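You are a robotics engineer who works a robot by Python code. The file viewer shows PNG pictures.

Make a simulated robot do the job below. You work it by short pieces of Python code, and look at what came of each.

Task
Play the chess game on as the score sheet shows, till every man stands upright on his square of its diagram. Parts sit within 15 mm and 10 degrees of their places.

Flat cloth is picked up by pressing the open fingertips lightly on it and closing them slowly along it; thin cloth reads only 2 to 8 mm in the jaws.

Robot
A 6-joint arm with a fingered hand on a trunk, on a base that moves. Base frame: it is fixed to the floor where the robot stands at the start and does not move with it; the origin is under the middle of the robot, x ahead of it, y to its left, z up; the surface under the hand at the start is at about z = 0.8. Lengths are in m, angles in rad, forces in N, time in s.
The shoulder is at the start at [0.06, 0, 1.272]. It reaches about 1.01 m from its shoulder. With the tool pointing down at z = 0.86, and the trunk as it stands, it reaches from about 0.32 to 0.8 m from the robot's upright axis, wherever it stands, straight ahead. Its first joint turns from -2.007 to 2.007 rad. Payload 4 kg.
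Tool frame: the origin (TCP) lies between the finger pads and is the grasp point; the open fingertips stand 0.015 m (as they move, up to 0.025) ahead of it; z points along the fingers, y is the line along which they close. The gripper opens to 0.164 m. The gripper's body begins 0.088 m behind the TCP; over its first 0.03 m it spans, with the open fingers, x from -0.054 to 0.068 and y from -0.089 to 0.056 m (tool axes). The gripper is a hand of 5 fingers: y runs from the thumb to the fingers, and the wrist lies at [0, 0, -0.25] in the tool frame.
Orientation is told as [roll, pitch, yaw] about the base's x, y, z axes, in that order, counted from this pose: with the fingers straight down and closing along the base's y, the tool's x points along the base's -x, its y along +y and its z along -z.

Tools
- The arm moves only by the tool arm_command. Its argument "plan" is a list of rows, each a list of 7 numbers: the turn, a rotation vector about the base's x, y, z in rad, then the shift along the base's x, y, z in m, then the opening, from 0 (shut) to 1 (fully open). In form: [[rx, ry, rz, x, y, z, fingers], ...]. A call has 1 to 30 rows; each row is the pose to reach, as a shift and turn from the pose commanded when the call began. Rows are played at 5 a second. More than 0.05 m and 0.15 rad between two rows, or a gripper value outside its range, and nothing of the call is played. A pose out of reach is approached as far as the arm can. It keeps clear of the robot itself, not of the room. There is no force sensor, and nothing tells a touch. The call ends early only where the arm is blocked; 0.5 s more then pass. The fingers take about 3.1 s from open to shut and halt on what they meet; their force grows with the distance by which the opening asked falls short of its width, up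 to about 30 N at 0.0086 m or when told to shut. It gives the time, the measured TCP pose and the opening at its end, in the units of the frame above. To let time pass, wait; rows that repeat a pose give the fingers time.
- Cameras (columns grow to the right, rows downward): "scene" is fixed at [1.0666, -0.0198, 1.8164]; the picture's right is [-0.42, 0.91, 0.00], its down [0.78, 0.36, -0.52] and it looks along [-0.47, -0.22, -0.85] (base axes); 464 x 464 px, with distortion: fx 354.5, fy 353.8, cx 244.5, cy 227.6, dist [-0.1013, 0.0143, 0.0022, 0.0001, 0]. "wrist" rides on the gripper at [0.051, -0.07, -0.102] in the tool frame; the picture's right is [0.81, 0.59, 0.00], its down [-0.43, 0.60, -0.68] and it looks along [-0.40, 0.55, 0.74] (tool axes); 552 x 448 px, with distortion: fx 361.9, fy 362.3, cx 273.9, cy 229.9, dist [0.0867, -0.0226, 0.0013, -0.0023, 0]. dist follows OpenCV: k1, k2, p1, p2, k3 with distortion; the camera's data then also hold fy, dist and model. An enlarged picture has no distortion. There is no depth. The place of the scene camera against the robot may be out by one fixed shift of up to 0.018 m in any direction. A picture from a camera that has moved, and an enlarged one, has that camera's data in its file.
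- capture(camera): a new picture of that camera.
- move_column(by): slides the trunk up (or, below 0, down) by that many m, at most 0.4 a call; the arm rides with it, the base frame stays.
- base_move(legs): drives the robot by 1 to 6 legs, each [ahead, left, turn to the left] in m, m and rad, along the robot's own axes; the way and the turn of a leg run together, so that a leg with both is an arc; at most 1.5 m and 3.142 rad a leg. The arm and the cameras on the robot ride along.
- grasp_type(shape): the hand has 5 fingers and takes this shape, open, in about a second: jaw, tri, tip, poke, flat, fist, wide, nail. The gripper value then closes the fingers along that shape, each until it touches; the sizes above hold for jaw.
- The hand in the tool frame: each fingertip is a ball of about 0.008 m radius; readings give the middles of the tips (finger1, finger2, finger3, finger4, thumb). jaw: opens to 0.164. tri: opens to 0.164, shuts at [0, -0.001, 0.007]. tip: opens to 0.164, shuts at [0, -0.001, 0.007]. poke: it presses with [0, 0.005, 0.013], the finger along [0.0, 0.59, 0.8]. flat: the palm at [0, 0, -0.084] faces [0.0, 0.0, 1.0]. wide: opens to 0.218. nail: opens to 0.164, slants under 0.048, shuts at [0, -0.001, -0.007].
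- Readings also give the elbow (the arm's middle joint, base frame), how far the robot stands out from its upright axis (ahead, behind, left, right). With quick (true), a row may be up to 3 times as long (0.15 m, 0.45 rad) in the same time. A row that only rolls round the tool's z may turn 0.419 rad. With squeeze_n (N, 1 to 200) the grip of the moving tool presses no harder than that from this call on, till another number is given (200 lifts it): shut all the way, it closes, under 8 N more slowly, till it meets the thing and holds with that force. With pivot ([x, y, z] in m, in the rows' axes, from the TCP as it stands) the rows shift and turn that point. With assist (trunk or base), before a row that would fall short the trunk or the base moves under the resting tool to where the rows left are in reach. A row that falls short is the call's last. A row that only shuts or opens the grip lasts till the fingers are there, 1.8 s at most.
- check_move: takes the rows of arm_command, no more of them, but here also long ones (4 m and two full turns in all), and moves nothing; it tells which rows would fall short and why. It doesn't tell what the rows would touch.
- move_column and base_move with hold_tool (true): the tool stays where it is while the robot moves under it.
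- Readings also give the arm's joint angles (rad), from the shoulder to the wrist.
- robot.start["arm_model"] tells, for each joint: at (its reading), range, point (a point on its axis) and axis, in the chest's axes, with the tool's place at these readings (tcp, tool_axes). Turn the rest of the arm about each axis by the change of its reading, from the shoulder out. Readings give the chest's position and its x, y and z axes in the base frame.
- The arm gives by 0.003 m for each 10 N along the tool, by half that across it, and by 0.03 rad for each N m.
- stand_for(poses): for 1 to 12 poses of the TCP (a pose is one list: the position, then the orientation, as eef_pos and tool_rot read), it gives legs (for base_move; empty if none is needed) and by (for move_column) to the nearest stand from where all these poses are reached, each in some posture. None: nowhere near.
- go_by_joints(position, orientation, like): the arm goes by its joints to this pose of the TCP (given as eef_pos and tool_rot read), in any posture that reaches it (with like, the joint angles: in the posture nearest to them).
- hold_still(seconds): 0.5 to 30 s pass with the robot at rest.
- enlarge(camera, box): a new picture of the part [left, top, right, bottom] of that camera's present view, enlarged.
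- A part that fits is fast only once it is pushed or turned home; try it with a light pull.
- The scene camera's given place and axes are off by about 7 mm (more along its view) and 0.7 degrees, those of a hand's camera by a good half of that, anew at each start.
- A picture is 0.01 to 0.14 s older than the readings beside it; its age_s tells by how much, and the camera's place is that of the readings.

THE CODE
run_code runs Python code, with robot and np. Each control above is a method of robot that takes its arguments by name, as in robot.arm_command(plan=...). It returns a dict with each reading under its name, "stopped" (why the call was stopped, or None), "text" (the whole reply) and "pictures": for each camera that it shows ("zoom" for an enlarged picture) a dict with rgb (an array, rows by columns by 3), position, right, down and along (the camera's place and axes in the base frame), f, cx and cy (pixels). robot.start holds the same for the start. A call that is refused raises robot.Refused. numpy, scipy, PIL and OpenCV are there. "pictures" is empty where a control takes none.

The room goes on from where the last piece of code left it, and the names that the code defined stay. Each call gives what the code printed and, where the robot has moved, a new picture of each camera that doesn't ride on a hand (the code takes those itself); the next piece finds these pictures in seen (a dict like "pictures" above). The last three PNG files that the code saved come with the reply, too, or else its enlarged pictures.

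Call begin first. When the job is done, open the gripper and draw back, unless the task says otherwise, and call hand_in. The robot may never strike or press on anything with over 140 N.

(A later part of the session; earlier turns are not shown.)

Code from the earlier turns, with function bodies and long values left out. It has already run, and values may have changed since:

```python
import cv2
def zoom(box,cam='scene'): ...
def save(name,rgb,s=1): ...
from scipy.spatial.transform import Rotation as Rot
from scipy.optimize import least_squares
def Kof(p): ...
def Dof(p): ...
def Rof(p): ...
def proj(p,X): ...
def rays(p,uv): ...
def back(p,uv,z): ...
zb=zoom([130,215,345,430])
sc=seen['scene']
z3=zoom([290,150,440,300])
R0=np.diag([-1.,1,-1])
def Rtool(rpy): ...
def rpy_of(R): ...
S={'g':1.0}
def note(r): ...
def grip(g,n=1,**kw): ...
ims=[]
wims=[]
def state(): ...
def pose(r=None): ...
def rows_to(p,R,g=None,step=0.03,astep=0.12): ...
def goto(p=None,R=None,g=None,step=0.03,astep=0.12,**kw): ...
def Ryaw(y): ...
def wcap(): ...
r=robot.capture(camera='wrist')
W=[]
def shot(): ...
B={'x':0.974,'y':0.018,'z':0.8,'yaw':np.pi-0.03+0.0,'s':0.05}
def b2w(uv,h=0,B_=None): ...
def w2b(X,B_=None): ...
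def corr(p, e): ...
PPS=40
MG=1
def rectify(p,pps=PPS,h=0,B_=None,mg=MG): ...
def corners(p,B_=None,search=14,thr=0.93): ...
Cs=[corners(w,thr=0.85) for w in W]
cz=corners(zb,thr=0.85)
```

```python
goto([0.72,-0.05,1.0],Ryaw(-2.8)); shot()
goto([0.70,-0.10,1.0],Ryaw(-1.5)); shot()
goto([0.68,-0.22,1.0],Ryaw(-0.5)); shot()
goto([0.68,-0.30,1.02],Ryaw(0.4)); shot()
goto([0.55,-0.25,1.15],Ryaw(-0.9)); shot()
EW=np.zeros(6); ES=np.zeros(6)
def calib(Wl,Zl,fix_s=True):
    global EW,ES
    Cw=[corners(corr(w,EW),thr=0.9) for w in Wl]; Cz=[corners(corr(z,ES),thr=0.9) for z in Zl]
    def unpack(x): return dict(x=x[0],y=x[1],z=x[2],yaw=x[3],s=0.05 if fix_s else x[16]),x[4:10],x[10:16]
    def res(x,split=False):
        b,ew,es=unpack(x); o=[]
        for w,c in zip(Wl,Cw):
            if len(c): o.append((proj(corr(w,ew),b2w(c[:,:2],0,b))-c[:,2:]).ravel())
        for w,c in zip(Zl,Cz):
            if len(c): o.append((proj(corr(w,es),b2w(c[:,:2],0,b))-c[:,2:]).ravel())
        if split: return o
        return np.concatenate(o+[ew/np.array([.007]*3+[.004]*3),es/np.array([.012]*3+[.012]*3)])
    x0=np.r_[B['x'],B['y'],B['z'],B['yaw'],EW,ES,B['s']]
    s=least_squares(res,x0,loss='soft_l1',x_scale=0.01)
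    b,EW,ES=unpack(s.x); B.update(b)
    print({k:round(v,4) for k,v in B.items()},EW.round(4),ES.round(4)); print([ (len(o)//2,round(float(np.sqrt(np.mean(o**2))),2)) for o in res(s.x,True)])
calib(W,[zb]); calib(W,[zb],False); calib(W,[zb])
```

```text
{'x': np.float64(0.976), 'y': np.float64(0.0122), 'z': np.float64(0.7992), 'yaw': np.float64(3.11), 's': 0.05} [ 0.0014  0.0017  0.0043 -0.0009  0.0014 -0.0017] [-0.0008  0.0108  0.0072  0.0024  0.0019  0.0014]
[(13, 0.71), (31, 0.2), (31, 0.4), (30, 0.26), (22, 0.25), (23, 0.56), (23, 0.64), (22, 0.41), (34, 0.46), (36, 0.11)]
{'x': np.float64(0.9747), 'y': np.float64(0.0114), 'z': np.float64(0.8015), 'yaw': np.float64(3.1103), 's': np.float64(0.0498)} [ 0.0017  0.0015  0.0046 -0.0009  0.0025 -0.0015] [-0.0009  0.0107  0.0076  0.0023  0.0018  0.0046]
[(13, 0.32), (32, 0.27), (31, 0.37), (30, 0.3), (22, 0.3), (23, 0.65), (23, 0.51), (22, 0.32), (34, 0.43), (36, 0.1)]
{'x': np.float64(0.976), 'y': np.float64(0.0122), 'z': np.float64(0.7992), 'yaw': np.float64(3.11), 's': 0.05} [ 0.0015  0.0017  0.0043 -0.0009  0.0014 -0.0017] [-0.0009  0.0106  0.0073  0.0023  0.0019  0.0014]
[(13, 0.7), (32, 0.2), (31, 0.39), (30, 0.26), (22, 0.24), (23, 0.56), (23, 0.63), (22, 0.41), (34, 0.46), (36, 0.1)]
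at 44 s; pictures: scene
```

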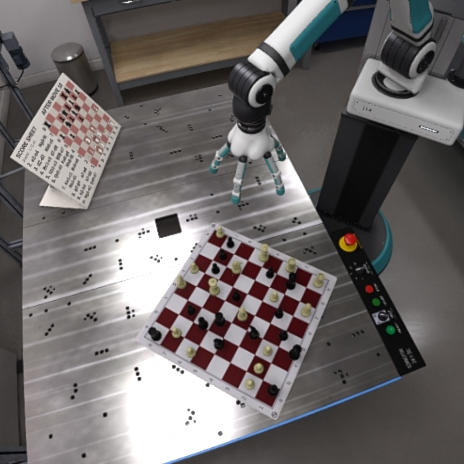

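```python
def refine(p,e0=None,thr=0.9,verbose=False):
    q=corr(p,e0) if e0 is not None else p
    for it in range(2):
        c=corners(q,thr=thr)
        if len(c)<4:
            if verbose: print('few corners',len(c))
            return q
        f=lambda e: np.r_[(proj(corr(q,e),b2w(c[:,:2]))-c[:,2:]).ravel(), e/np.array([.01]*3+[.005]*3)]
        s=least_squares(f,np.zeros(6),loss='soft_l1',x_scale=0.01); q=corr(q,s.x)
        if verbose: print(len(c),s.x.round(4),np.sqrt(np.mean(s.fun**2)).round(2))
    return q
goto([0.50,-0.20,0.98],Rtool([0,-0.35,0])@np.eye(3) if False else Rot.from_euler('y',-0.35).as_matrix()@Ryaw(-0.94))
w=shot(); print(w['along'])
zs=[zoom(b,'wrist') for b in ([110,20,290,200],[270,20,450,200],[110,130,290,310],[270,130,450,310])]
save('a.png',w['rgb'],1.5)
save('b.png',np.vstack([np.hstack([zs[0]['rgb'],zs[1]['rgb']]),np.hstack([zs[2]['rgb'],zs[3]['rgb']])]),1.3)
print(zs[0]['rgb'].shape)
```

```text
[ 0.8873  0.004  -0.4613]
(449, 552, 3)
at 46 s; pictures: scene, a.png, b.png
```

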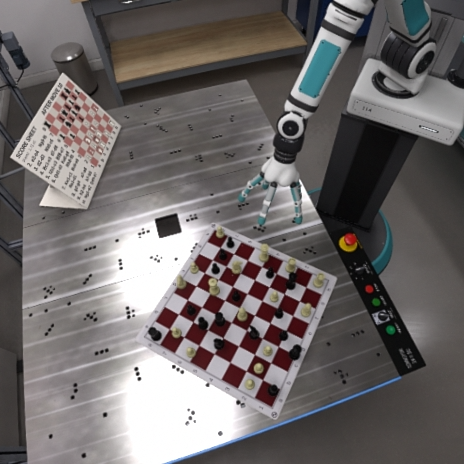

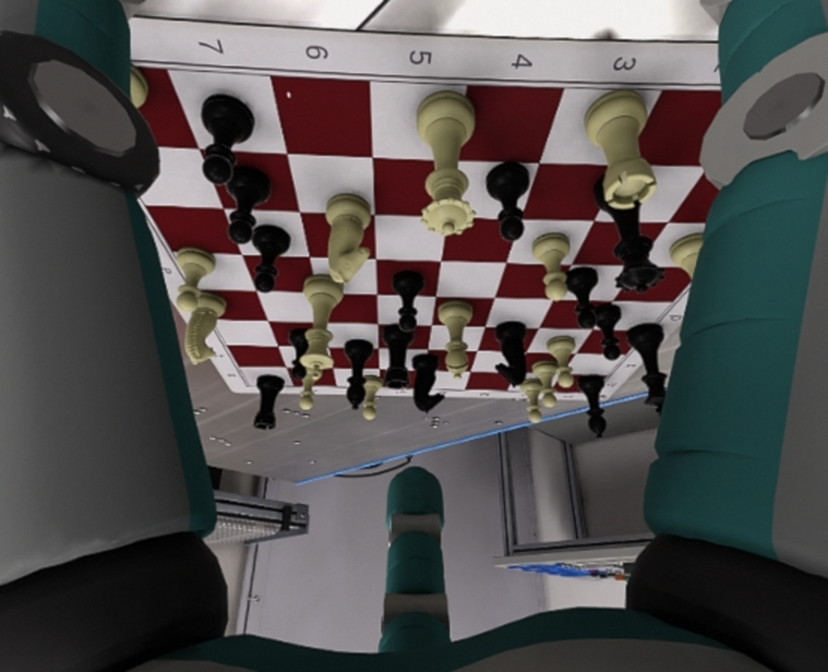

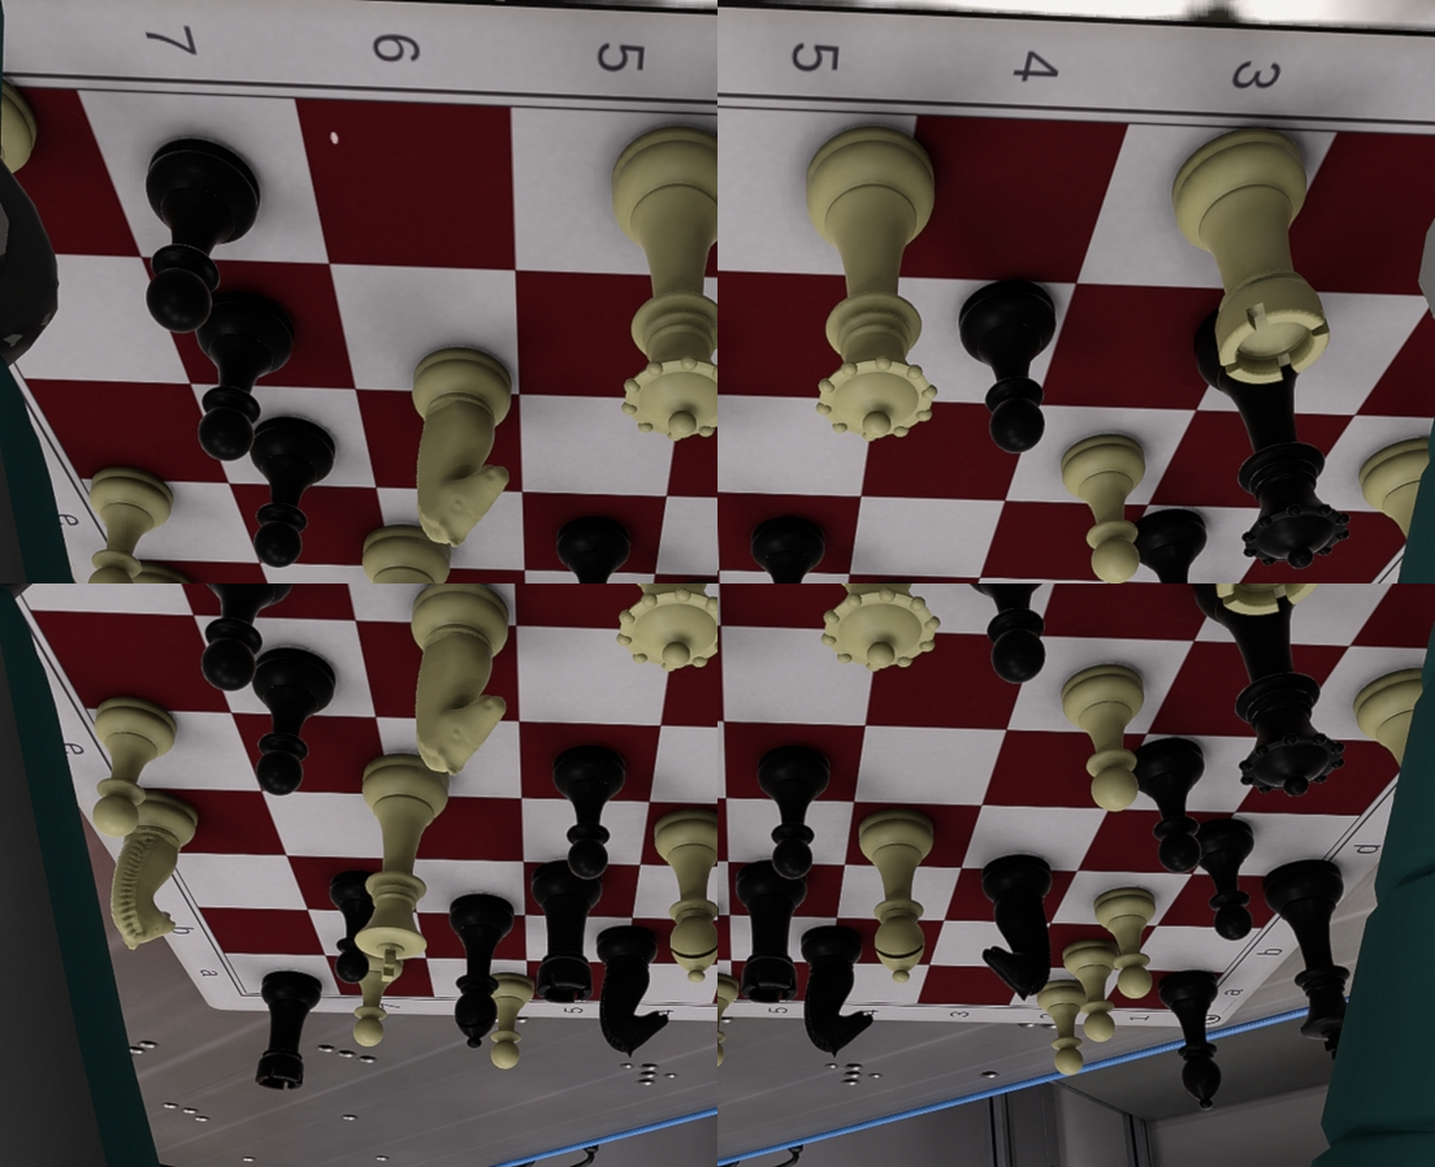

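```python
def scene_tiles():
    T=[]
    for u,v in [(2,2),(6,2),(2,6),(6,6)]:
        c=proj(corr(robot.start['pictures']['scene'],ES),b2w([u,v],0.01))[0]
        T.append(zoom([int(c[0]-62),int(c[1]-62),int(c[0]+62),int(c[1]+62)]))
    return T
def topmap(T,h=0.004,pps=110):
    ims=[rectify(corr(t,ES),pps,h,mg=0.5) for t in T]; n=ims[0].shape[0]; m=n//2
    o=ims[0].copy(); o[:m,m:]=ims[1][:m,m:]; o[m:,:m]=ims[2][m:,:m]; o[m:,m:]=ims[3][m:,m:]
    return (255*(o/255.)**0.7).astype(np.uint8)
goto([0.50,-0.30,1.15],Ryaw(-0.94))
T0=scene_tiles()
for t in T0: refine(t,ES,verbose=True)
o=topmap(T0)
save('a.png',o[::-1])
```

```text
19 [-0.0004  0.0009  0.0001  0.0007  0.0003  0.0005] 0.15
19 [-0.0003  0.0005 -0.0002  0.0006  0.0003  0.    ] 0.14
20 [-0.0009  0.0009 -0.0003  0.0007  0.0006 -0.0004] 0.14
20 [-0.0005  0.0005 -0.0002  0.0006  0.0005 -0.    ] 0.12
18 [-0.0004  0.0011  0.0004  0.0008 -0.     -0.0005] 0.15
18 [-0.0001  0.0005 -0.0003  0.0006  0.0001  0.    ] 0.14
20 [-0.0006  0.001  -0.0004  0.0009  0.0002 -0.0008] 0.19
20 [-0.0003  0.0006 -0.0003  0.0007  0.0003 -0.    ] 0.18
at 48 s; pictures: scene, a.png
```

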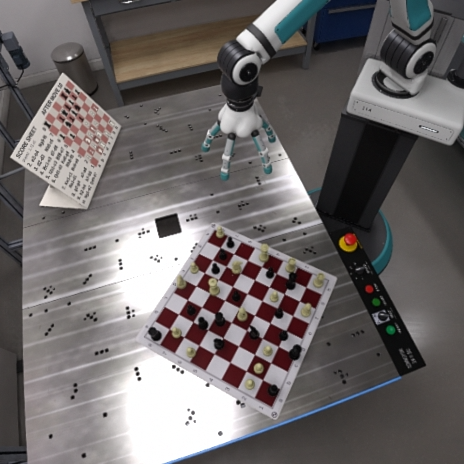

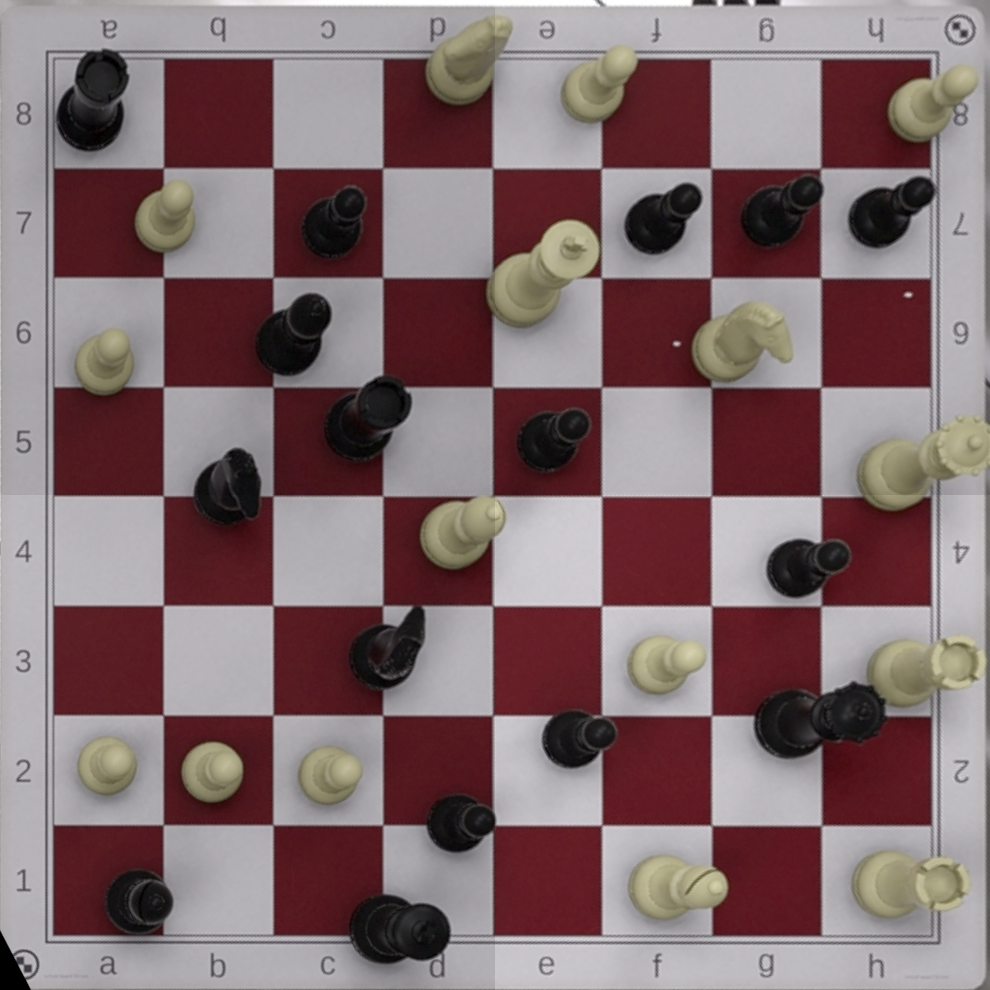

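```python
raw={'bRa8':(90,117),'wN1':(459,73),'wP1':(592,94),'wP2':(918,112),'wP3':(164,223),'bPc7':(332,228),'bPf7':(655,224),'bPg7':(771,217),'bPh7':(879,218),
'wK':(523,290),'wN2':(725,348),'bB1':(288,343),'wP4':(104,365),'bR1':(357,428),'bPe5':(547,442),'wQ':(893,474),'bN1':(226,492),'wB1':(453,536),'bP1':(796,568),
'bN2':(382,657),'wPf3':(657,665),'wR1':(901,673),'bQ':(789,724),'bP2':(572,738),'wPa2':(107,766),'wPb2':(212,772),'wPc2':(328,775),'bP3':(456,823),'bB2':(139,901),'bK':(385,929),'wBf1':(661,887),'wRh1':(885,884)}
P={k:np.array([x/110-0.5,(989-y)/110-0.5]) for k,(x,y) in raw.items()}
P0={k:v.copy() for k,v in P.items()}
wr=refine(w,EW,verbose=True)
# apply same correction to the zooms
def like(z,ref):
    q=dict(z)
    for k in ('position','right','down','along'): q[k]=ref[k]
    return q
zr=[like(z,wr) for z in zs]
def vplane(p,name,ppm=6,hw=25,H=(-15,100),grid=True,uv=None):
    c=b2w(P[name] if uv is None else uv)[0]; d=c-p['position']; d[2]=0; d/=np.linalg.norm(d); e=np.array([d[1],-d[0],0])
    a=np.arange(-hw*ppm,hw*ppm)/ppm/1000; h=np.arange(H[1]*ppm,H[0]*ppm,-1)/ppm/1000
    A,Hh=np.meshgrid(a,h); X=c+A.ravel()[:,None]*e+Hh.ravel()[:,None]*np.array([0,0,1.])
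    q=proj(p,X).astype('f'); im=cv2.remap(np.ascontiguousarray(p['rgb']),q[:,0].reshape(A.shape),q[:,1].reshape(A.shape),cv2.INTER_CUBIC)
    im=(255*(im/255.)**0.7).astype(np.uint8)
    if grid:
        for z in range(0,H[1],10):
            y=int((H[1]-z)*ppm); cv2.line(im,(0,y),(20,y),(0,255,255),1); cv2.line(im,(hw*ppm-4,y),(hw*ppm+4,y),(0,0,255),1); cv2.putText(im,str(z),(22,y+4),0,0.4,(0,255,255),1)
        for x in range(-20,21,5): cv2.line(im,((x+hw)*ppm,im.shape[0]-12),((x+hw)*ppm,im.shape[0]),(0,255,0),1)
        cv2.putText(im,name,(60,14),0,0.5,(0,255,0),1)
    return im
save('a.png',np.hstack([vplane(zr[3],'wPf3'),vplane(zr[3],'wB1'),vplane(zr[2],'wK'),vplane(zr[1],'wQ'),vplane(zr[1],'wR1')]))
save('b.png',np.hstack([vplane(zr[2],'bRa8'),vplane(zr[2],'wN2'),vplane(zr[3],'bN1'),vplane(zr[3],'bN2'),vplane(zr[2],'wN1'),vplane(zr[3],'bB2')]))
```

```text
21 [ 0.0012 -0.0016 -0.0015 -0.0008 -0.0019 -0.0004] 0.15
21 [ 0.0006 -0.0004 -0.0003 -0.0002 -0.0003  0.    ] 0.13
at 48 s; pictures: a.png, b.png
```

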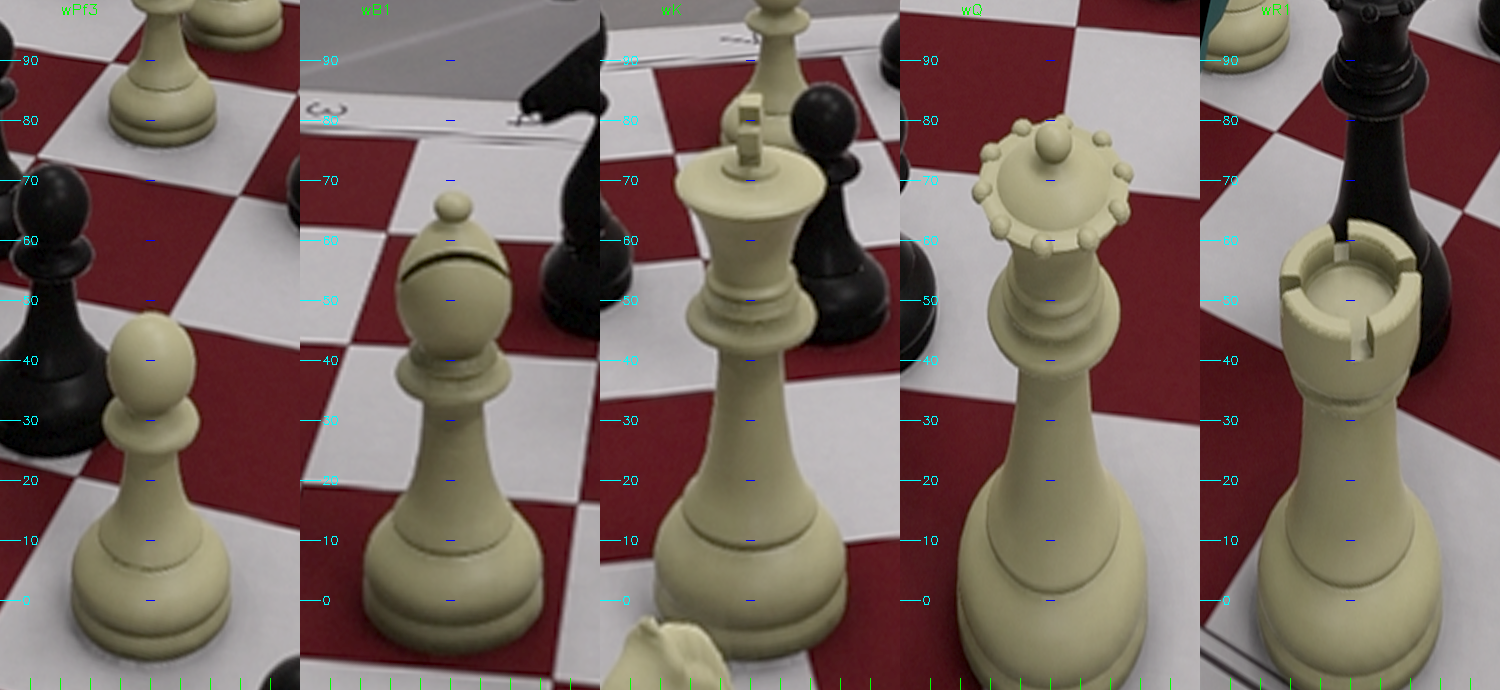

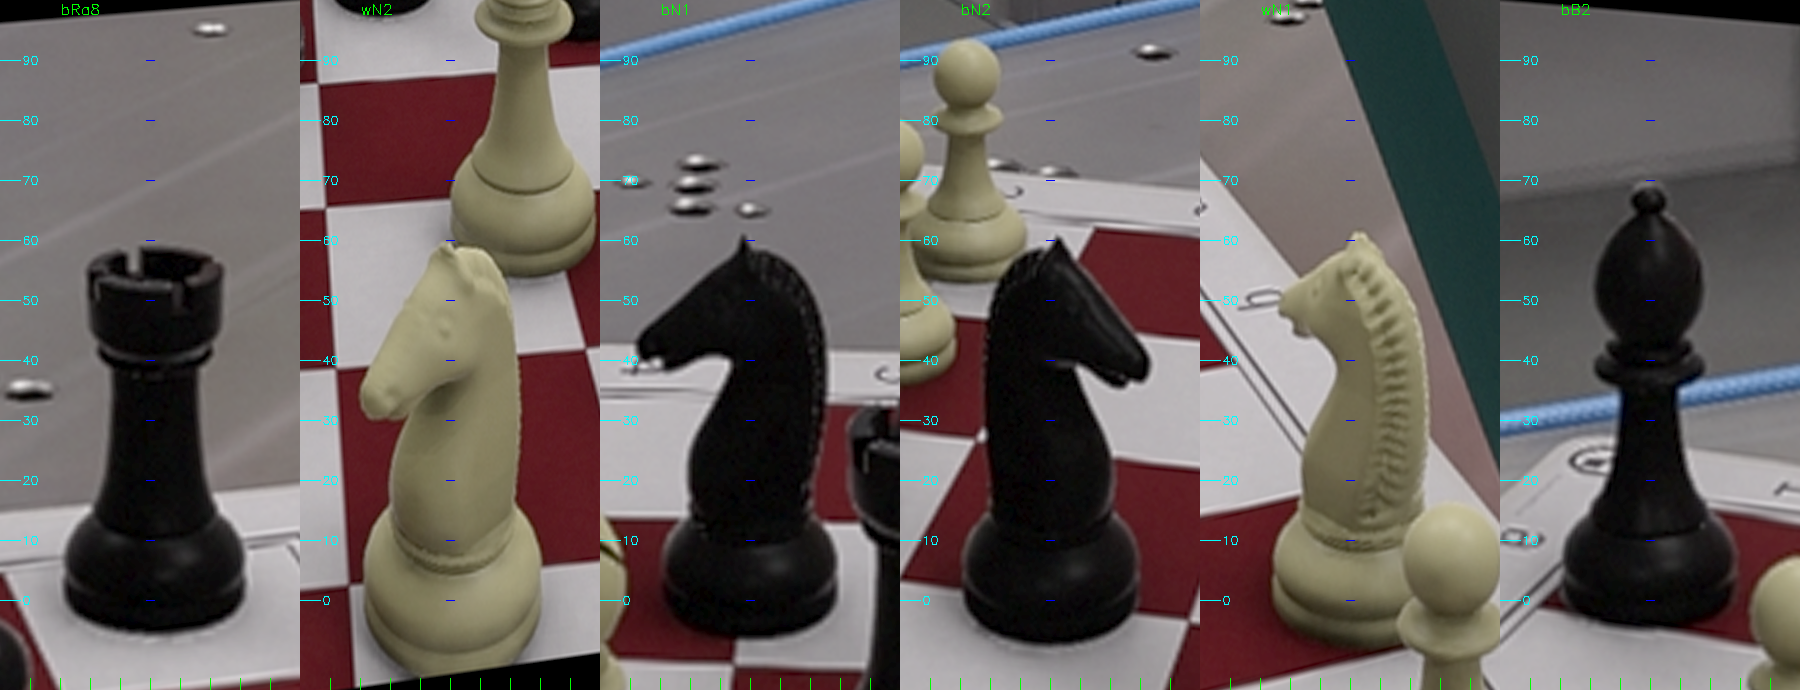

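```python
goto([0.50,-0.30,1.15],Rot.from_rotvec(0.45*np.array([np.sin(0.46),-np.cos(0.46),0])).as_matrix()@Ryaw(0.46))
robot.grasp_type(shape='tri'); S['g']=1
ims=[]
def tplane(p,pos,R,ang,off=0,ppm=3.5):
    er=np.array([np.cos(ang),np.sin(ang),0]); et=np.array([-np.sin(ang),np.cos(ang),0])
    a=np.arange(-30*ppm,110*ppm)/ppm/1000; h=np.arange(-130*ppm,30*ppm)/ppm/1000
    A,H=np.meshgrid(a,h); X=A.ravel()[:,None]*er+H.ravel()[:,None]*np.array([0,0,1.])+off*et
    q=proj(p,pos+X@R.T).astype('f'); im=cv2.remap(np.ascontiguousarray(p['rgb']),q[:,0].reshape(A.shape),q[:,1].reshape(A.shape),cv2.INTER_CUBIC)
    for z in range(-120,30,10):
        for x in range(-20,110,10):
            cv2.circle(im,(int((x+30)*ppm),int((z+130)*ppm)),2 if x==0 or z==0 else 1,(255,0,0),-1)
        cv2.putText(im,str(z),(0,int((z+130)*ppm)+4),0,0.35,(255,255,0),1)
    for x in range(-20,110,10): cv2.putText(im,str(x),(int((x+30)*ppm)-6,im.shape[0]-4),0,0.35,(255,255,0),1)
    return im
HZ=[]
for g in [0.35,0.2,0.08]:
    r=grip(g,2); pos,R=pose(); c=proj(sc,pos-0.05*R[:,2])[0]
    z=corr(zoom([int(c[0]-48),int(c[1]-48),int(c[0]+48),int(c[1]+48)]),ES); HZ.append((z,pos,R,r['fingertips']))
    ims.append(tplane(z,pos,R,-np.pi/2)); print(r['fingertips'][4])
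save('a.png',np.hstack(ims))
```

```text
OFF 0.0032710854467593335 0.1359754088509874 time_s: 50.7
eef_pos: [0.5007, -0.2989, 1.153]
tool_rot: [0.027, -0.402, 0.324]
grip_width: 0.1636
shape: jaw
fingertips: [[0.0859, -0.0281, 0.0069], [0.0524, 0.0727, 0.0069], [-0.0529, 0.0723, 0.0071], [-0.0863, -0.0279, 0.0067], [0.0002, -0.0898, 0.0068]]
joint angles: [0.77, 0.295, 0.0, 1.929, 0.517, 0.82, -3.009]
elbow: [0.161, -0.0953, 1.5976]
out of reach, approached as far as the arm can: row 13 (row 13: joint 6 at its end (1 is at the shoulder); short by 0.002 m and 0.14 rad)
joints allow a turn about the tool's z of: [5.934, 0.0]
trunk travel left (down, up): [-0.8, 0.19]
robot x, y, heading: [0.0003, -0.0001, -0.003]
stands out: [0.598, 0.308, 0.308, 0.427]
chest position: [0.0027, -0.0005, 1.2724]
chest axes: [[1.0, 0.0, -0.001], [0.0, 1.0, 0.0003], [0.001, -0.0003, 1.0]]
Traceback (most recent call last):
  File "code13", line 1, in <module>
    goto([0.50,-0.30,1.15],Rot.from_rotvec(0.45*np.array([np.sin(0.46),-np.cos(0.46),0])).as_matrix()@Ryaw(0.46))
    ~~~~^^^^^^^^^^^^^^^^^^^^^^^^^^^^^^^^^^^^^^^^^^^^^^^^^^^^^^^^^^^^^^^^^^^^^^^^^^^^^^^^^^^^^^^^^^^^^^^^^^^^^^^^^
  File "code7", line 25, in goto
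    print('OFF',e,ea,r['text']); S['cmd']=(pm,Rm); raise RuntimeError('move fell short')
                                                   ^^^^^^^^^^^^^^^^^^^^^^^^^^^^^^^^^^^^^
RuntimeError: move fell short
at 51 s; pictures: scene
```

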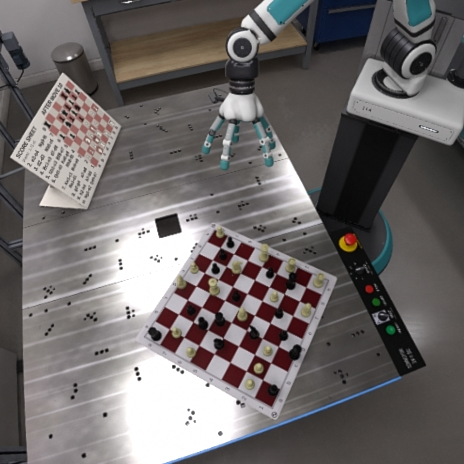

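```python
robot.grasp_type(shape='tri'); S['g']=1
ims=[]
def tplane(p,pos,R,ang,off=0,ppm=3.5):
    er=np.array([np.cos(ang),np.sin(ang),0]); et=np.array([-np.sin(ang),np.cos(ang),0])
    a=np.arange(-30*ppm,110*ppm)/ppm/1000; h=np.arange(-130*ppm,30*ppm)/ppm/1000
    A,H=np.meshgrid(a,h); X=A.ravel()[:,None]*er+H.ravel()[:,None]*np.array([0,0,1.])+off*et
    q=proj(p,pos+X@R.T).astype('f'); im=cv2.remap(np.ascontiguousarray(p['rgb']),q[:,0].reshape(A.shape),q[:,1].reshape(A.shape),cv2.INTER_CUBIC)
    for z in range(-120,30,10):
        for x in range(-20,110,10):
            cv2.circle(im,(int((x+30)*ppm),int((z+130)*ppm)),2 if x==0 or z==0 else 1,(255,0,0),-1)
        cv2.putText(im,str(z),(0,int((z+130)*ppm)+4),0,0.35,(255,255,0),1)
    for x in range(-20,110,10): cv2.putText(im,str(x),(int((x+30)*ppm)-6,im.shape[0]-4),0,0.35,(255,255,0),1)
    return im
HZ=[]
for g in [0.35,0.2,0.08]:
    r=grip(g,2); pos,R=pose(); c=proj(sc,pos-0.05*R[:,2])[0]
    z=corr(zoom([int(c[0]-48),int(c[1]-48),int(c[0]+48),int(c[1]+48)]),ES); HZ.append((z,pos,R,r['fingertips']))
    ims.append(tplane(z,pos,R,-np.pi/2)); print(r['fingertips'][4],r['eef_pos'],r['tool_rot'])
save('a.png',np.hstack(ims))
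```

```text
[-0.0008, -0.035, 0.0066] [0.5004, -0.299, 1.1528] [0.031, -0.401, 0.322]
[0.0009, -0.0238, 0.0074] [0.5004, -0.299, 1.1528] [0.031, -0.401, 0.322]
[0.0, -0.0111, 0.0045] [0.5005, -0.299, 1.1528] [0.031, -0.401, 0.322]
at 58 s; pictures: scene, a.png
```

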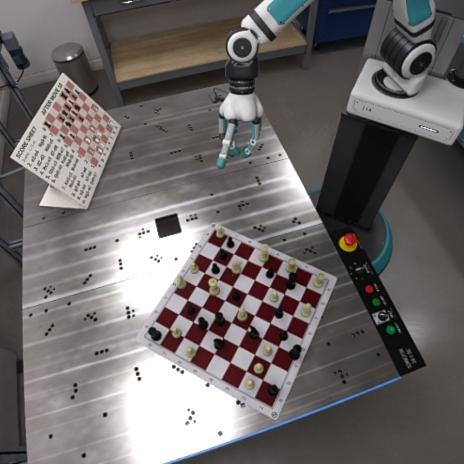

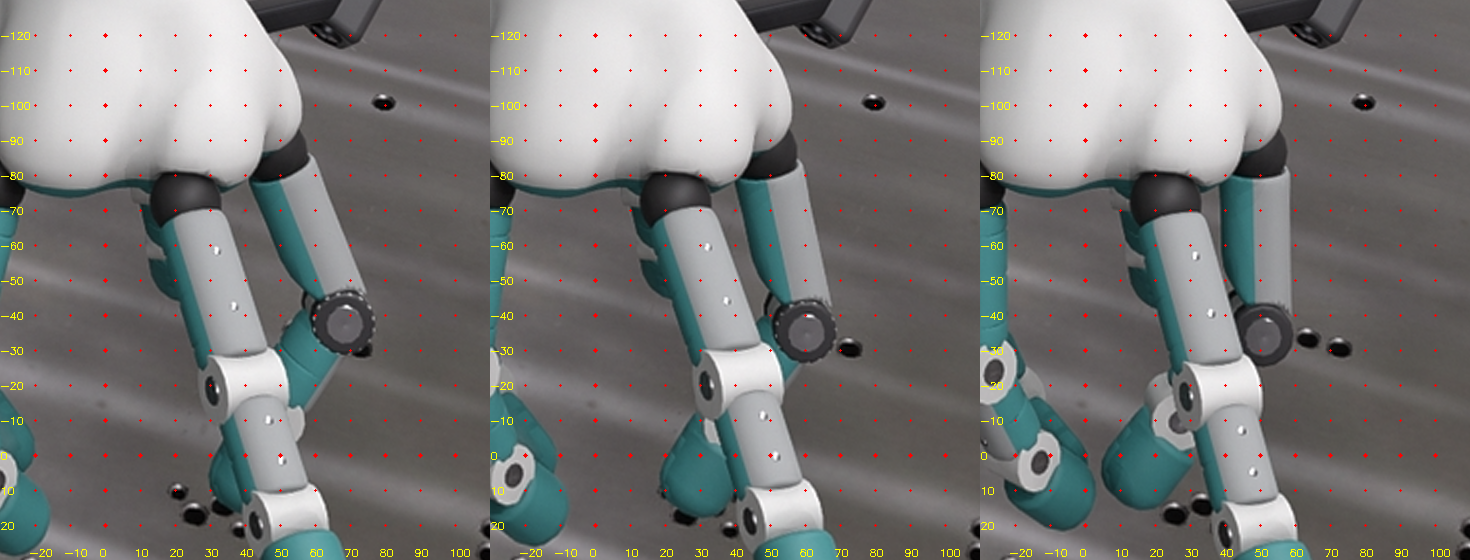

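```python
robot.grasp_type(shape='wide'); S['g']=1
goto([0.55,0.0,1.2],Ryaw(-0.6))
SV=[]
def look(p,az,pitch=0):
    # camera azimuth az; pitch raises the view
    Rr=Rot.from_rotvec(-pitch*np.array([-np.sin(az),np.cos(az),0])).as_matrix()@Ryaw(az-0.943)
    goto(p,Rr); w=corr(wcap(),EW); SV.append(w); return w
look([0.55,0.40,1.2],0.9,0.0)
look([0.58,0.48,1.2],0.0,0.1)
look([0.58,0.48,1.2],-0.6,0.1)
look([0.45,0.55,1.15],-1.7,-0.2)
print(S['r']['text'])
save('a.png',np.vstack([np.hstack([SV[0]['rgb'],SV[1]['rgb']]),np.hstack([SV[2]['rgb'],SV[3]['rgb']])]),1.4)
```

```text
time_s: 72.0
eef_pos: [0.4493, 0.5501, 1.1484]
tool_rot: [-0.166, 0.112, -2.652]
grip_width: 0.2175
shape: wide
fingertips: [[0.1124, -0.0374, -0.0116], [0.0698, 0.0959, -0.0114], [-0.0688, 0.0946, -0.0112], [-0.1127, -0.0365, -0.011], [0.0002, -0.1171, -0.0138]]
joint angles: [-0.915, 0.646, 0.0, 1.358, 0.127, 0.967, 1.922]
elbow: [0.2057, 0.1943, 1.5282]
joints allow a turn about the tool's z of: [1.047, -4.887]
trunk travel left (down, up): [-0.8, 0.19]
robot x, y, heading: [0.0003, -0.0001, -0.003]
stands out: [0.569, 0.308, 0.661, 0.308]
chest position: [0.0014, 0.0038, 1.272]
chest axes: [[1.0, 0.0, -0.0011], [0.0, 1.0, -0.0026], [0.0011, 0.0026, 1.0]]
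at 72 s; pictures: scene, a.png
```

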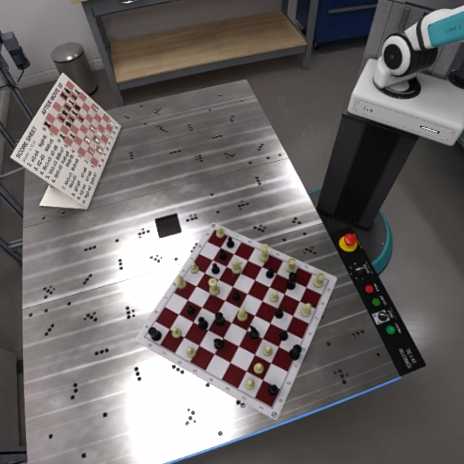

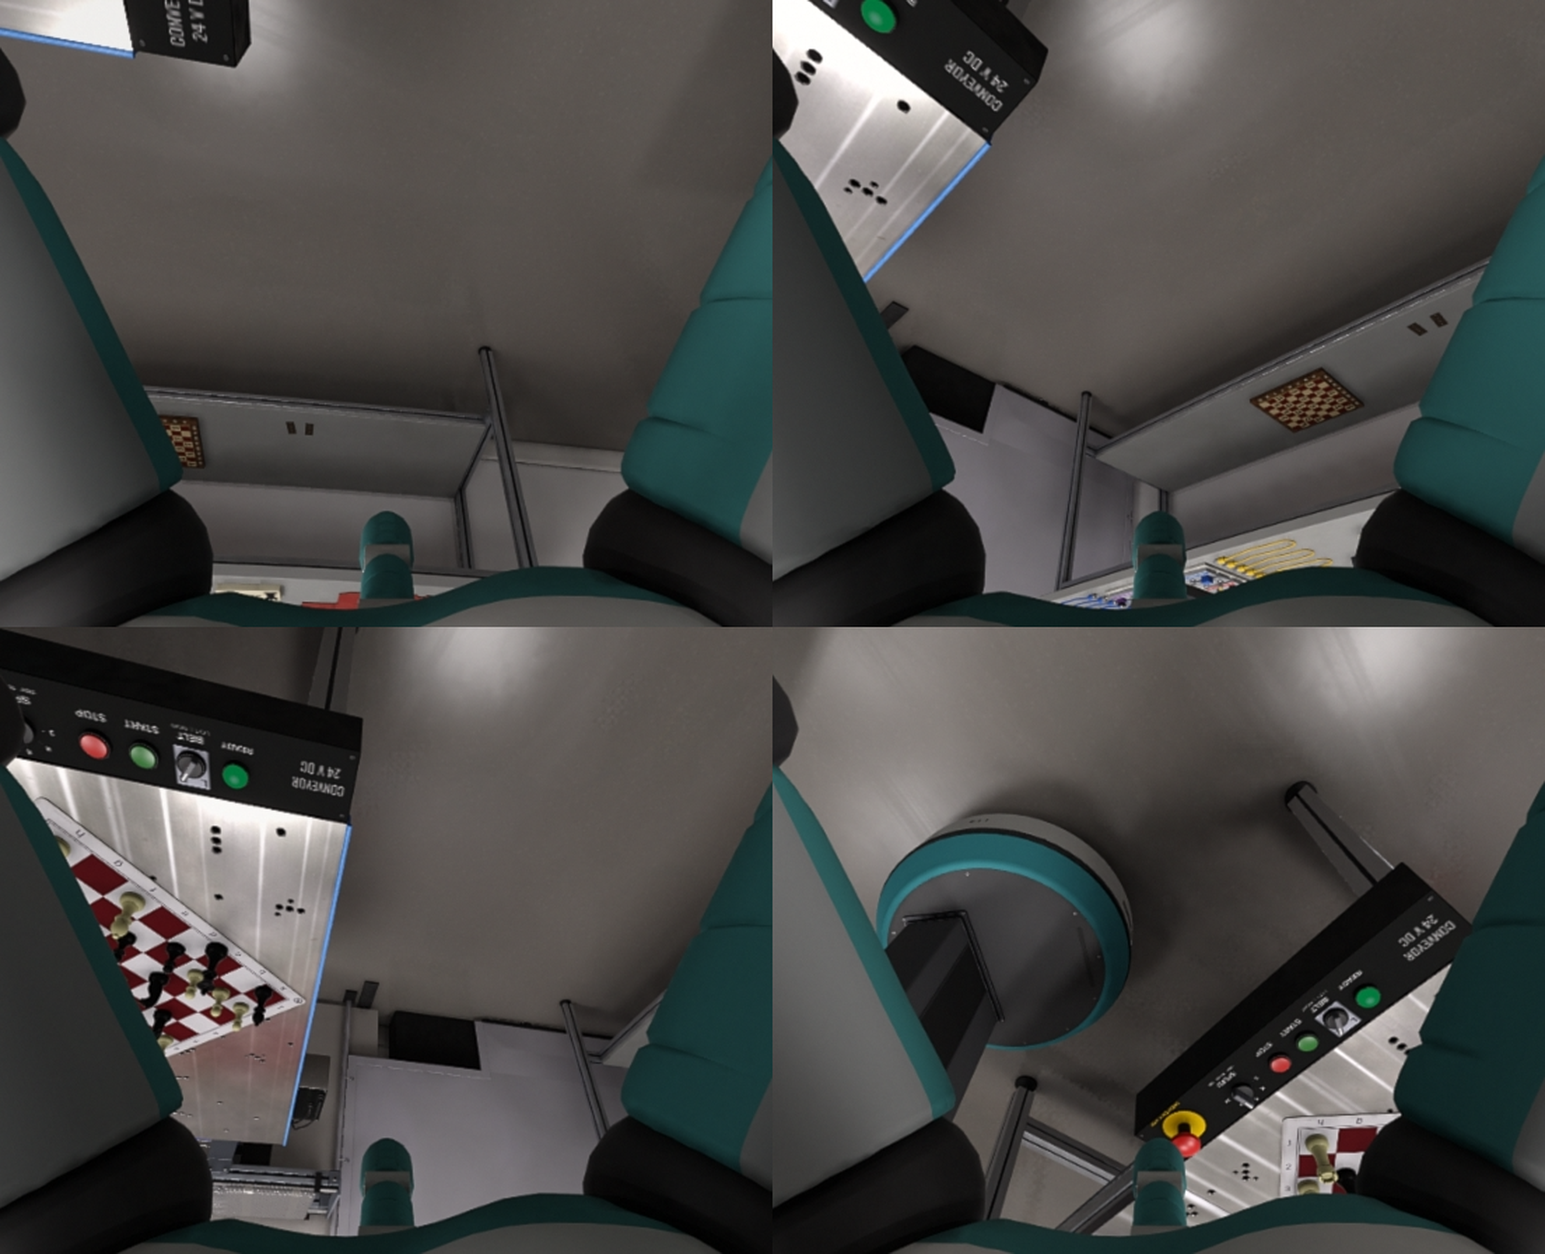

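```python
def px(i,x,y): 
    return [(x-(i%2)*772.8)/1.4,(y-(i//2)*627.2)/1.4]
tdir=np.array([np.cos(0.748),np.sin(0.748)]); 
def tri_(obs):
    A=np.zeros((3,3)); b=np.zeros(3)
    for p,uv in obs:
        d=rays(p,uv)[0]; M=np.eye(3)-np.outer(d,d); A+=M; b+=M@p['position']
    X=np.linalg.solve(A,b); return X,[np.linalg.norm(proj(p,X)[0]-uv).round(1) for p,uv in obs]
scc=corr(sc,ES)
e=back(scc,[[246,80],[313,200],[400,377],[170,463]],0.799); print(e.round(3))
tdir=(e[2]-e[0])[:2]; tdir/=np.linalg.norm(tdir); ndir=np.array([tdir[1],-tdir[0]]); TA=np.arctan2(tdir[1],tdir[0]); print('TA',TA)
def tn(X): X=np.atleast_2d(X); return np.c_[X[:,:2]@tdir,X[:,:2]@ndir].round(3)
print('table',tn(e))
for nm,i,x,y,z in [('shelf foot1',0,486,350,0),('shelf foot2',1,1086,395,0),('shelf foot2',2,566,1002,0),('fence foot',2,368,985,0),('fence foot',2,350,995,0),('cabinet',2,480,1022,0),('leg1',3,1298,793,0),('leg2',3,1026,1082,0),('cab',1,912,347,0)]:
    X=back(SV[i],px(i,x,y),z); print(nm,X.round(3),tn(X))
X,er=tri_([(scc,[427,365]),(SV[0],px(0,236,66)),(SV[1],px(1,1039,81))]); print('panel corner',X,er,tn(X))
X,er=tri_([(SV[2],px(2,362,718)),(SV[3],px(3,1403,862)),(SV[1],px(1,1048,50))]); print('panel low corner',X,er,tn(X))
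print('column',back(SV[3],[px(3,903,918),px(3,966,912),px(3,1004,1020)],0.25).round(3), back(SV[3],[px(3,903,918),px(3,966,912),px(3,1004,1020)],0.3).round(3))
z3c=corr(z3,ES)
for uv1,uv2 in [([(1130-742)/1.6,405/1.6],px(3,966,912)),([(866-742)/1.6,305/1.6],px(3,1004,1020))]:
    print(tri_([(z3c,uv1),(SV[3],uv2)]))
print(tn(b2w([[0,0],[8,0],[8,8],[0,8]])))
```

```text
[[-0.211 -0.628  0.799]
 [ 0.305 -0.12   0.799]
 [ 0.762  0.303  0.799]
 [ 1.206 -0.161  0.799]]
TA 0.7633202100712507
table [[-0.587  0.307]
 [ 0.138  0.298]
 [ 0.76   0.307]
 [ 0.76   0.95 ]]
shelf foot1 [[1.05  1.619 0.   ]] [[ 1.878 -0.443]]
shelf foot2 [[2.447 0.16  0.   ]] [[1.878 1.576]]
shelf foot2 [[2.43  0.166 0.   ]] [[1.871 1.56 ]]
fence foot [[ 1.861 -0.478  0.   ]] [[1.014 1.632]]
fence foot [[ 1.876 -0.583  0.   ]] [[0.952 1.718]]
cabinet [[ 2.371 -0.211  0.   ]] [[1.567 1.792]]
leg1 [[0.749 0.252 0.   ]] [[0.715 0.335]]
leg2 [[-0.159 -0.624  0.   ]] [[-0.547  0.341]]
cab [[ 2.107 -0.501  0.   ]] [[1.176 1.819]]
panel corner [0.69814282 0.36560151 0.79821568] [np.float64(0.5), np.float64(1.5), np.float64(0.2)] [[0.757 0.218]]
panel low corner [0.7024512  0.361655   0.71259422] [np.float64(1.0), np.float64(0.3), np.float64(0.9)] [[0.758 0.224]]
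column [[-0.178  0.15   0.25 ]
 [-0.037  0.148  0.25 ]
 [-0.039 -0.161  0.25 ]] [[-0.147  0.173  0.3  ]
 [-0.013  0.171  0.3  ]
 [-0.015 -0.123  0.3  ]]
(array([-0.02263893,  0.16271374,  0.28199242]), [np.float64(0.4), np.float64(0.2)])
(array([-0.02168931, -0.13349675,  0.28604774]), [np.float64(0.0), np.float64(0.0)])
[[0.714 0.666]
 [0.433 0.38 ]
 [0.148 0.661]
 [0.428 0.946]]
at 72 s; pictures: none, as the robot has not moved
```

```python
goto([0.50,0.1,1.2],Ryaw(-1.5))
robot.grasp_type(shape='jaw'); S['g']=1
goto([0.48,0.0,1.2],Ryaw(-1.5))
hd=TA-np.pi/2
r=note(robot.base_move(legs=[[0,0,float(hd+0.003)]])); print(r['robot x, y, heading'])
r=note(robot.base_move(legs=[[0,0.35,0]])); print(r['text'])
S['cmd']=pose()
print(tn(np.array(r['robot x, y, heading'])))
```

```text
[0.0017, 0.001, -0.812]
time_s: 83.5
eef_pos: [0.5828, -0.1077, 1.1993]
tool_rot: [-0.004, -0.004, -2.311]
grip_width: 0.1637
shape: jaw
fingertips: [[0.0861, -0.0277, 0.006], [0.0525, 0.073, 0.0059], [-0.0531, 0.0734, 0.0058], [-0.0855, -0.0287, 0.0066], [-0.0002, -0.0905, 0.0065]]
joint angles: [0.003, 0.035, 0.0, 2.073, -0.002, 1.035, -0.075]
elbow: [0.3301, 0.1607, 1.6212]
trunk travel left (down, up): [-0.8, 0.19]
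robot x, y, heading: [0.2533, 0.2406, -0.811]
stands out: [0.567, 0.332, 0.308, 0.319]
chest position: [0.2554, 0.2416, 1.2719]
chest axes: [[0.688, -0.7257, -0.0009], [0.7257, 0.688, -0.0011], [0.0014, 0.0001, 1.0]]
[[0.349 0.001]]
at 84 s; pictures: scene
```

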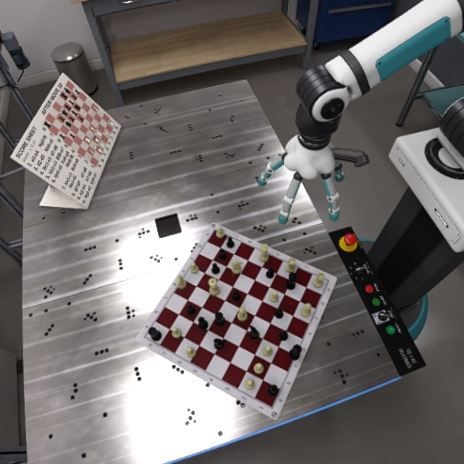

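```python
r=note(robot.base_move(legs=[[0.125,0,0]])); print(r['text'])
S['cmd']=pose(); print(tn(np.array(r['robot x, y, heading'])))
def check(p,R):
    p0,Rc=S['cmd']; return robot.check_move(plan=[[float(v) for v in list(Rot.from_matrix(R@Rc.T).as_rotvec())+list(np.array(p)-p0)+[1]]])
for nm,uv in [('wR1',P['wR1']),('wP3',P['wP3']),('a6',[0.5,5.5]),('wP2',P['wP2']),('bB2',P['bB2'])]:
    for h in (0.04,0.17):
        X=b2w(uv,h)[0]; print(nm,h,np.linalg.norm(X[:2]-r['robot x, y, heading'][:2]).round(3),check(X,Ryaw(-2.3))['text'])
```

```text
time_s: 85.3
eef_pos: [0.6681, -0.1977, 1.1982]
tool_rot: [-0.005, -0.002, -2.311]
grip_width: 0.1637
shape: jaw
fingertips: [[0.0861, -0.0277, 0.006], [0.0525, 0.073, 0.0059], [-0.0531, 0.0734, 0.0058], [-0.0855, -0.0287, 0.0066], [-0.0002, -0.0905, 0.0065]]
joint angles: [0.003, 0.037, 0.0, 2.073, -0.002, 1.035, -0.075]
elbow: [0.4151, 0.0675, 1.6259]
trunk travel left (down, up): [-0.8, 0.19]
robot x, y, heading: [0.3395, 0.1483, -0.813]
stands out: [0.568, 0.336, 0.308, 0.32]
chest position: [0.3422, 0.1506, 1.2712]
chest axes: [[0.688, -0.7257, -0.0012], [0.7257, 0.688, -0.0008], [0.0014, -0.0003, 1.0]]
[[0.348 0.128]]
wR1 0.04 0.347 every row is in reach
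fingertips at the last pose, as now bent (base frame): [[0.625, -0.012, 0.833], [0.679, -0.104, 0.833], [0.608, -0.183, 0.833], [0.511, -0.14, 0.832], [0.522, -0.034, 0.832]]
wR1 0.17 0.347 every row is in reach
fingertips at the last pose, as now bent (base frame): [[0.625, -0.012, 0.963], [0.679, -0.104, 0.963], [0.608, -0.183, 0.963], [0.511, -0.14, 0.962], [0.522, -0.034, 0.962]]
wP3 0.04 0.736 every row is in reach
fingertips at the last pose, as now bent (base frame): [[0.954, -0.227, 0.833], [1.007, -0.319, 0.833], [0.936, -0.398, 0.833], [0.839, -0.355, 0.832], [0.85, -0.25, 0.832]]
wP3 0.17 0.736 every row is in reach
fingertips at the last pose, as now bent (base frame): [[0.954, -0.227, 0.963], [1.007, -0.319, 0.963], [0.936, -0.398, 0.963], [0.839, -0.355, 0.962], [0.85, -0.25, 0.962]]
a6 0.04 0.729 every row is in reach
fingertips at the last pose, as now bent (base frame): [[0.98, -0.179, 0.833], [1.033, -0.271, 0.833], [0.963, -0.35, 0.833], [0.865, -0.308, 0.832], [0.876, -0.202, 0.832]]
a6 0.17 0.729 every row is in reach
fingertips at the last pose, as now bent (base frame): [[0.98, -0.179, 0.963], [1.033, -0.271, 0.963], [0.963, -0.35, 0.963], [0.865, -0.308, 0.962], [0.876, -0.202, 0.962]]
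wP2 0.04 0.549 every row is in reach
fingertips at the last pose, as now bent (base frame): [[0.61, -0.266, 0.833], [0.663, -0.358, 0.833], [0.592, -0.437, 0.833], [0.495, -0.395, 0.832], [0.506, -0.289, 0.832]]
wP2 0.17 0.549 every row is in reach
fingertips at the last pose, as now bent (base frame): [[0.61, -0.266, 0.963], [0.663, -0.358, 0.963], [0.592, -0.437, 0.963], [0.495, -0.395, 0.962], [0.506, -0.289, 0.962]]
bB2 0.04 0.616 every row is in reach
fingertips at the last pose, as now bent (base frame): [[0.975, 0.081, 0.833], [1.028, -0.011, 0.833], [0.958, -0.09, 0.833], [0.86, -0.047, 0.832], [0.871, 0.058, 0.832]]
bB2 0.17 0.616 every row is in reach
fingertips at the last pose, as now bent (base frame): [[0.975, 0.081, 0.963], [1.028, -0.011, 0.963], [0.958, -0.09, 0.963], [0.86, -0.047, 0.962], [0.871, 0.058, 0.962]]
at 85 s; pictures: scene
```

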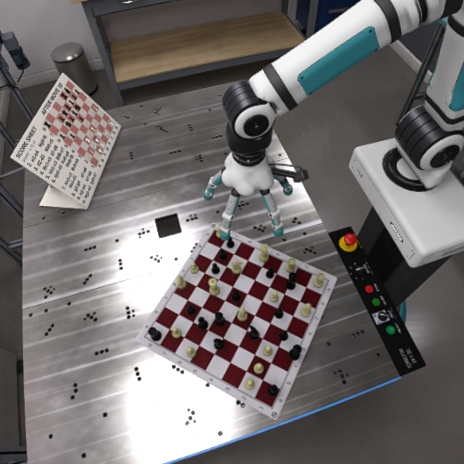

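```python
Bold=dict(B); EWold=EW.copy(); ESold=ES.copy()
W=[]
def viewpose(uv,az,z,d=None):
    c=b2w(uv)[0]; d=(z-0.8)*0.55 if d is None else d
    return [c[0]-d*np.cos(az),c[1]-d*np.sin(az),z]
for uv,yaw,z in [([4,4],-2.3,1.05),([4,4],-1.3,1.0),([4,4],-0.3,1.0),([2,2],-1.3,0.95),([2,6],-2.0,0.95),([6,6],-2.8,0.95),([5,4],-3.6,1.0),([5,3],-4.5,0.97)]:
    goto(viewpose(uv,yaw+0.943,z),Ryaw(yaw)); w=shot()
    q=refine(w,EW); q0=corr(w,EW); 
    # where the board point under the TCP is, by this view, against the model
    Rq,Rq0=Rof(q),Rof(q0); X=b2w(uv)[0]; Xs=q0['position']+Rq0.T@(Rq@(X-q['position']))
    print(uv,yaw,((Xs-X)*1000).round(1),((w['pose'][0]-S['cmd'][0])*1000).round(1))
```

```text
[4, 4] -2.3 [ 0.1  1.  -0.3] [ 1.2  0.1 -1.2]
[4, 4] -1.3 [0.6 1.7 1.1] [ 0.8  0.4 -0.8]
[4, 4] -0.3 [1.1 1.3 0.5] [ 0.6 -1.  -0.2]
[2, 2] -1.3 [0.1 1.2 0.3] [-1.2 -0.5  1.8]
[2, 6] -2.0 [-0.6  0.7  0.3] [ 1.7  0.8 -0.4]
[6, 6] -2.8 [ 0.9  1.8 -0.6] [ 0.6 -0.9 -0.6]
[5, 4] -3.6 [0.5 2.1 0.9] [ 1.6  1.3 -0.6]
[5, 3] -4.5 [1.1 0.5 0.6] [ 0.8 -1.4 -1.4]
at 102 s; pictures: scene
```

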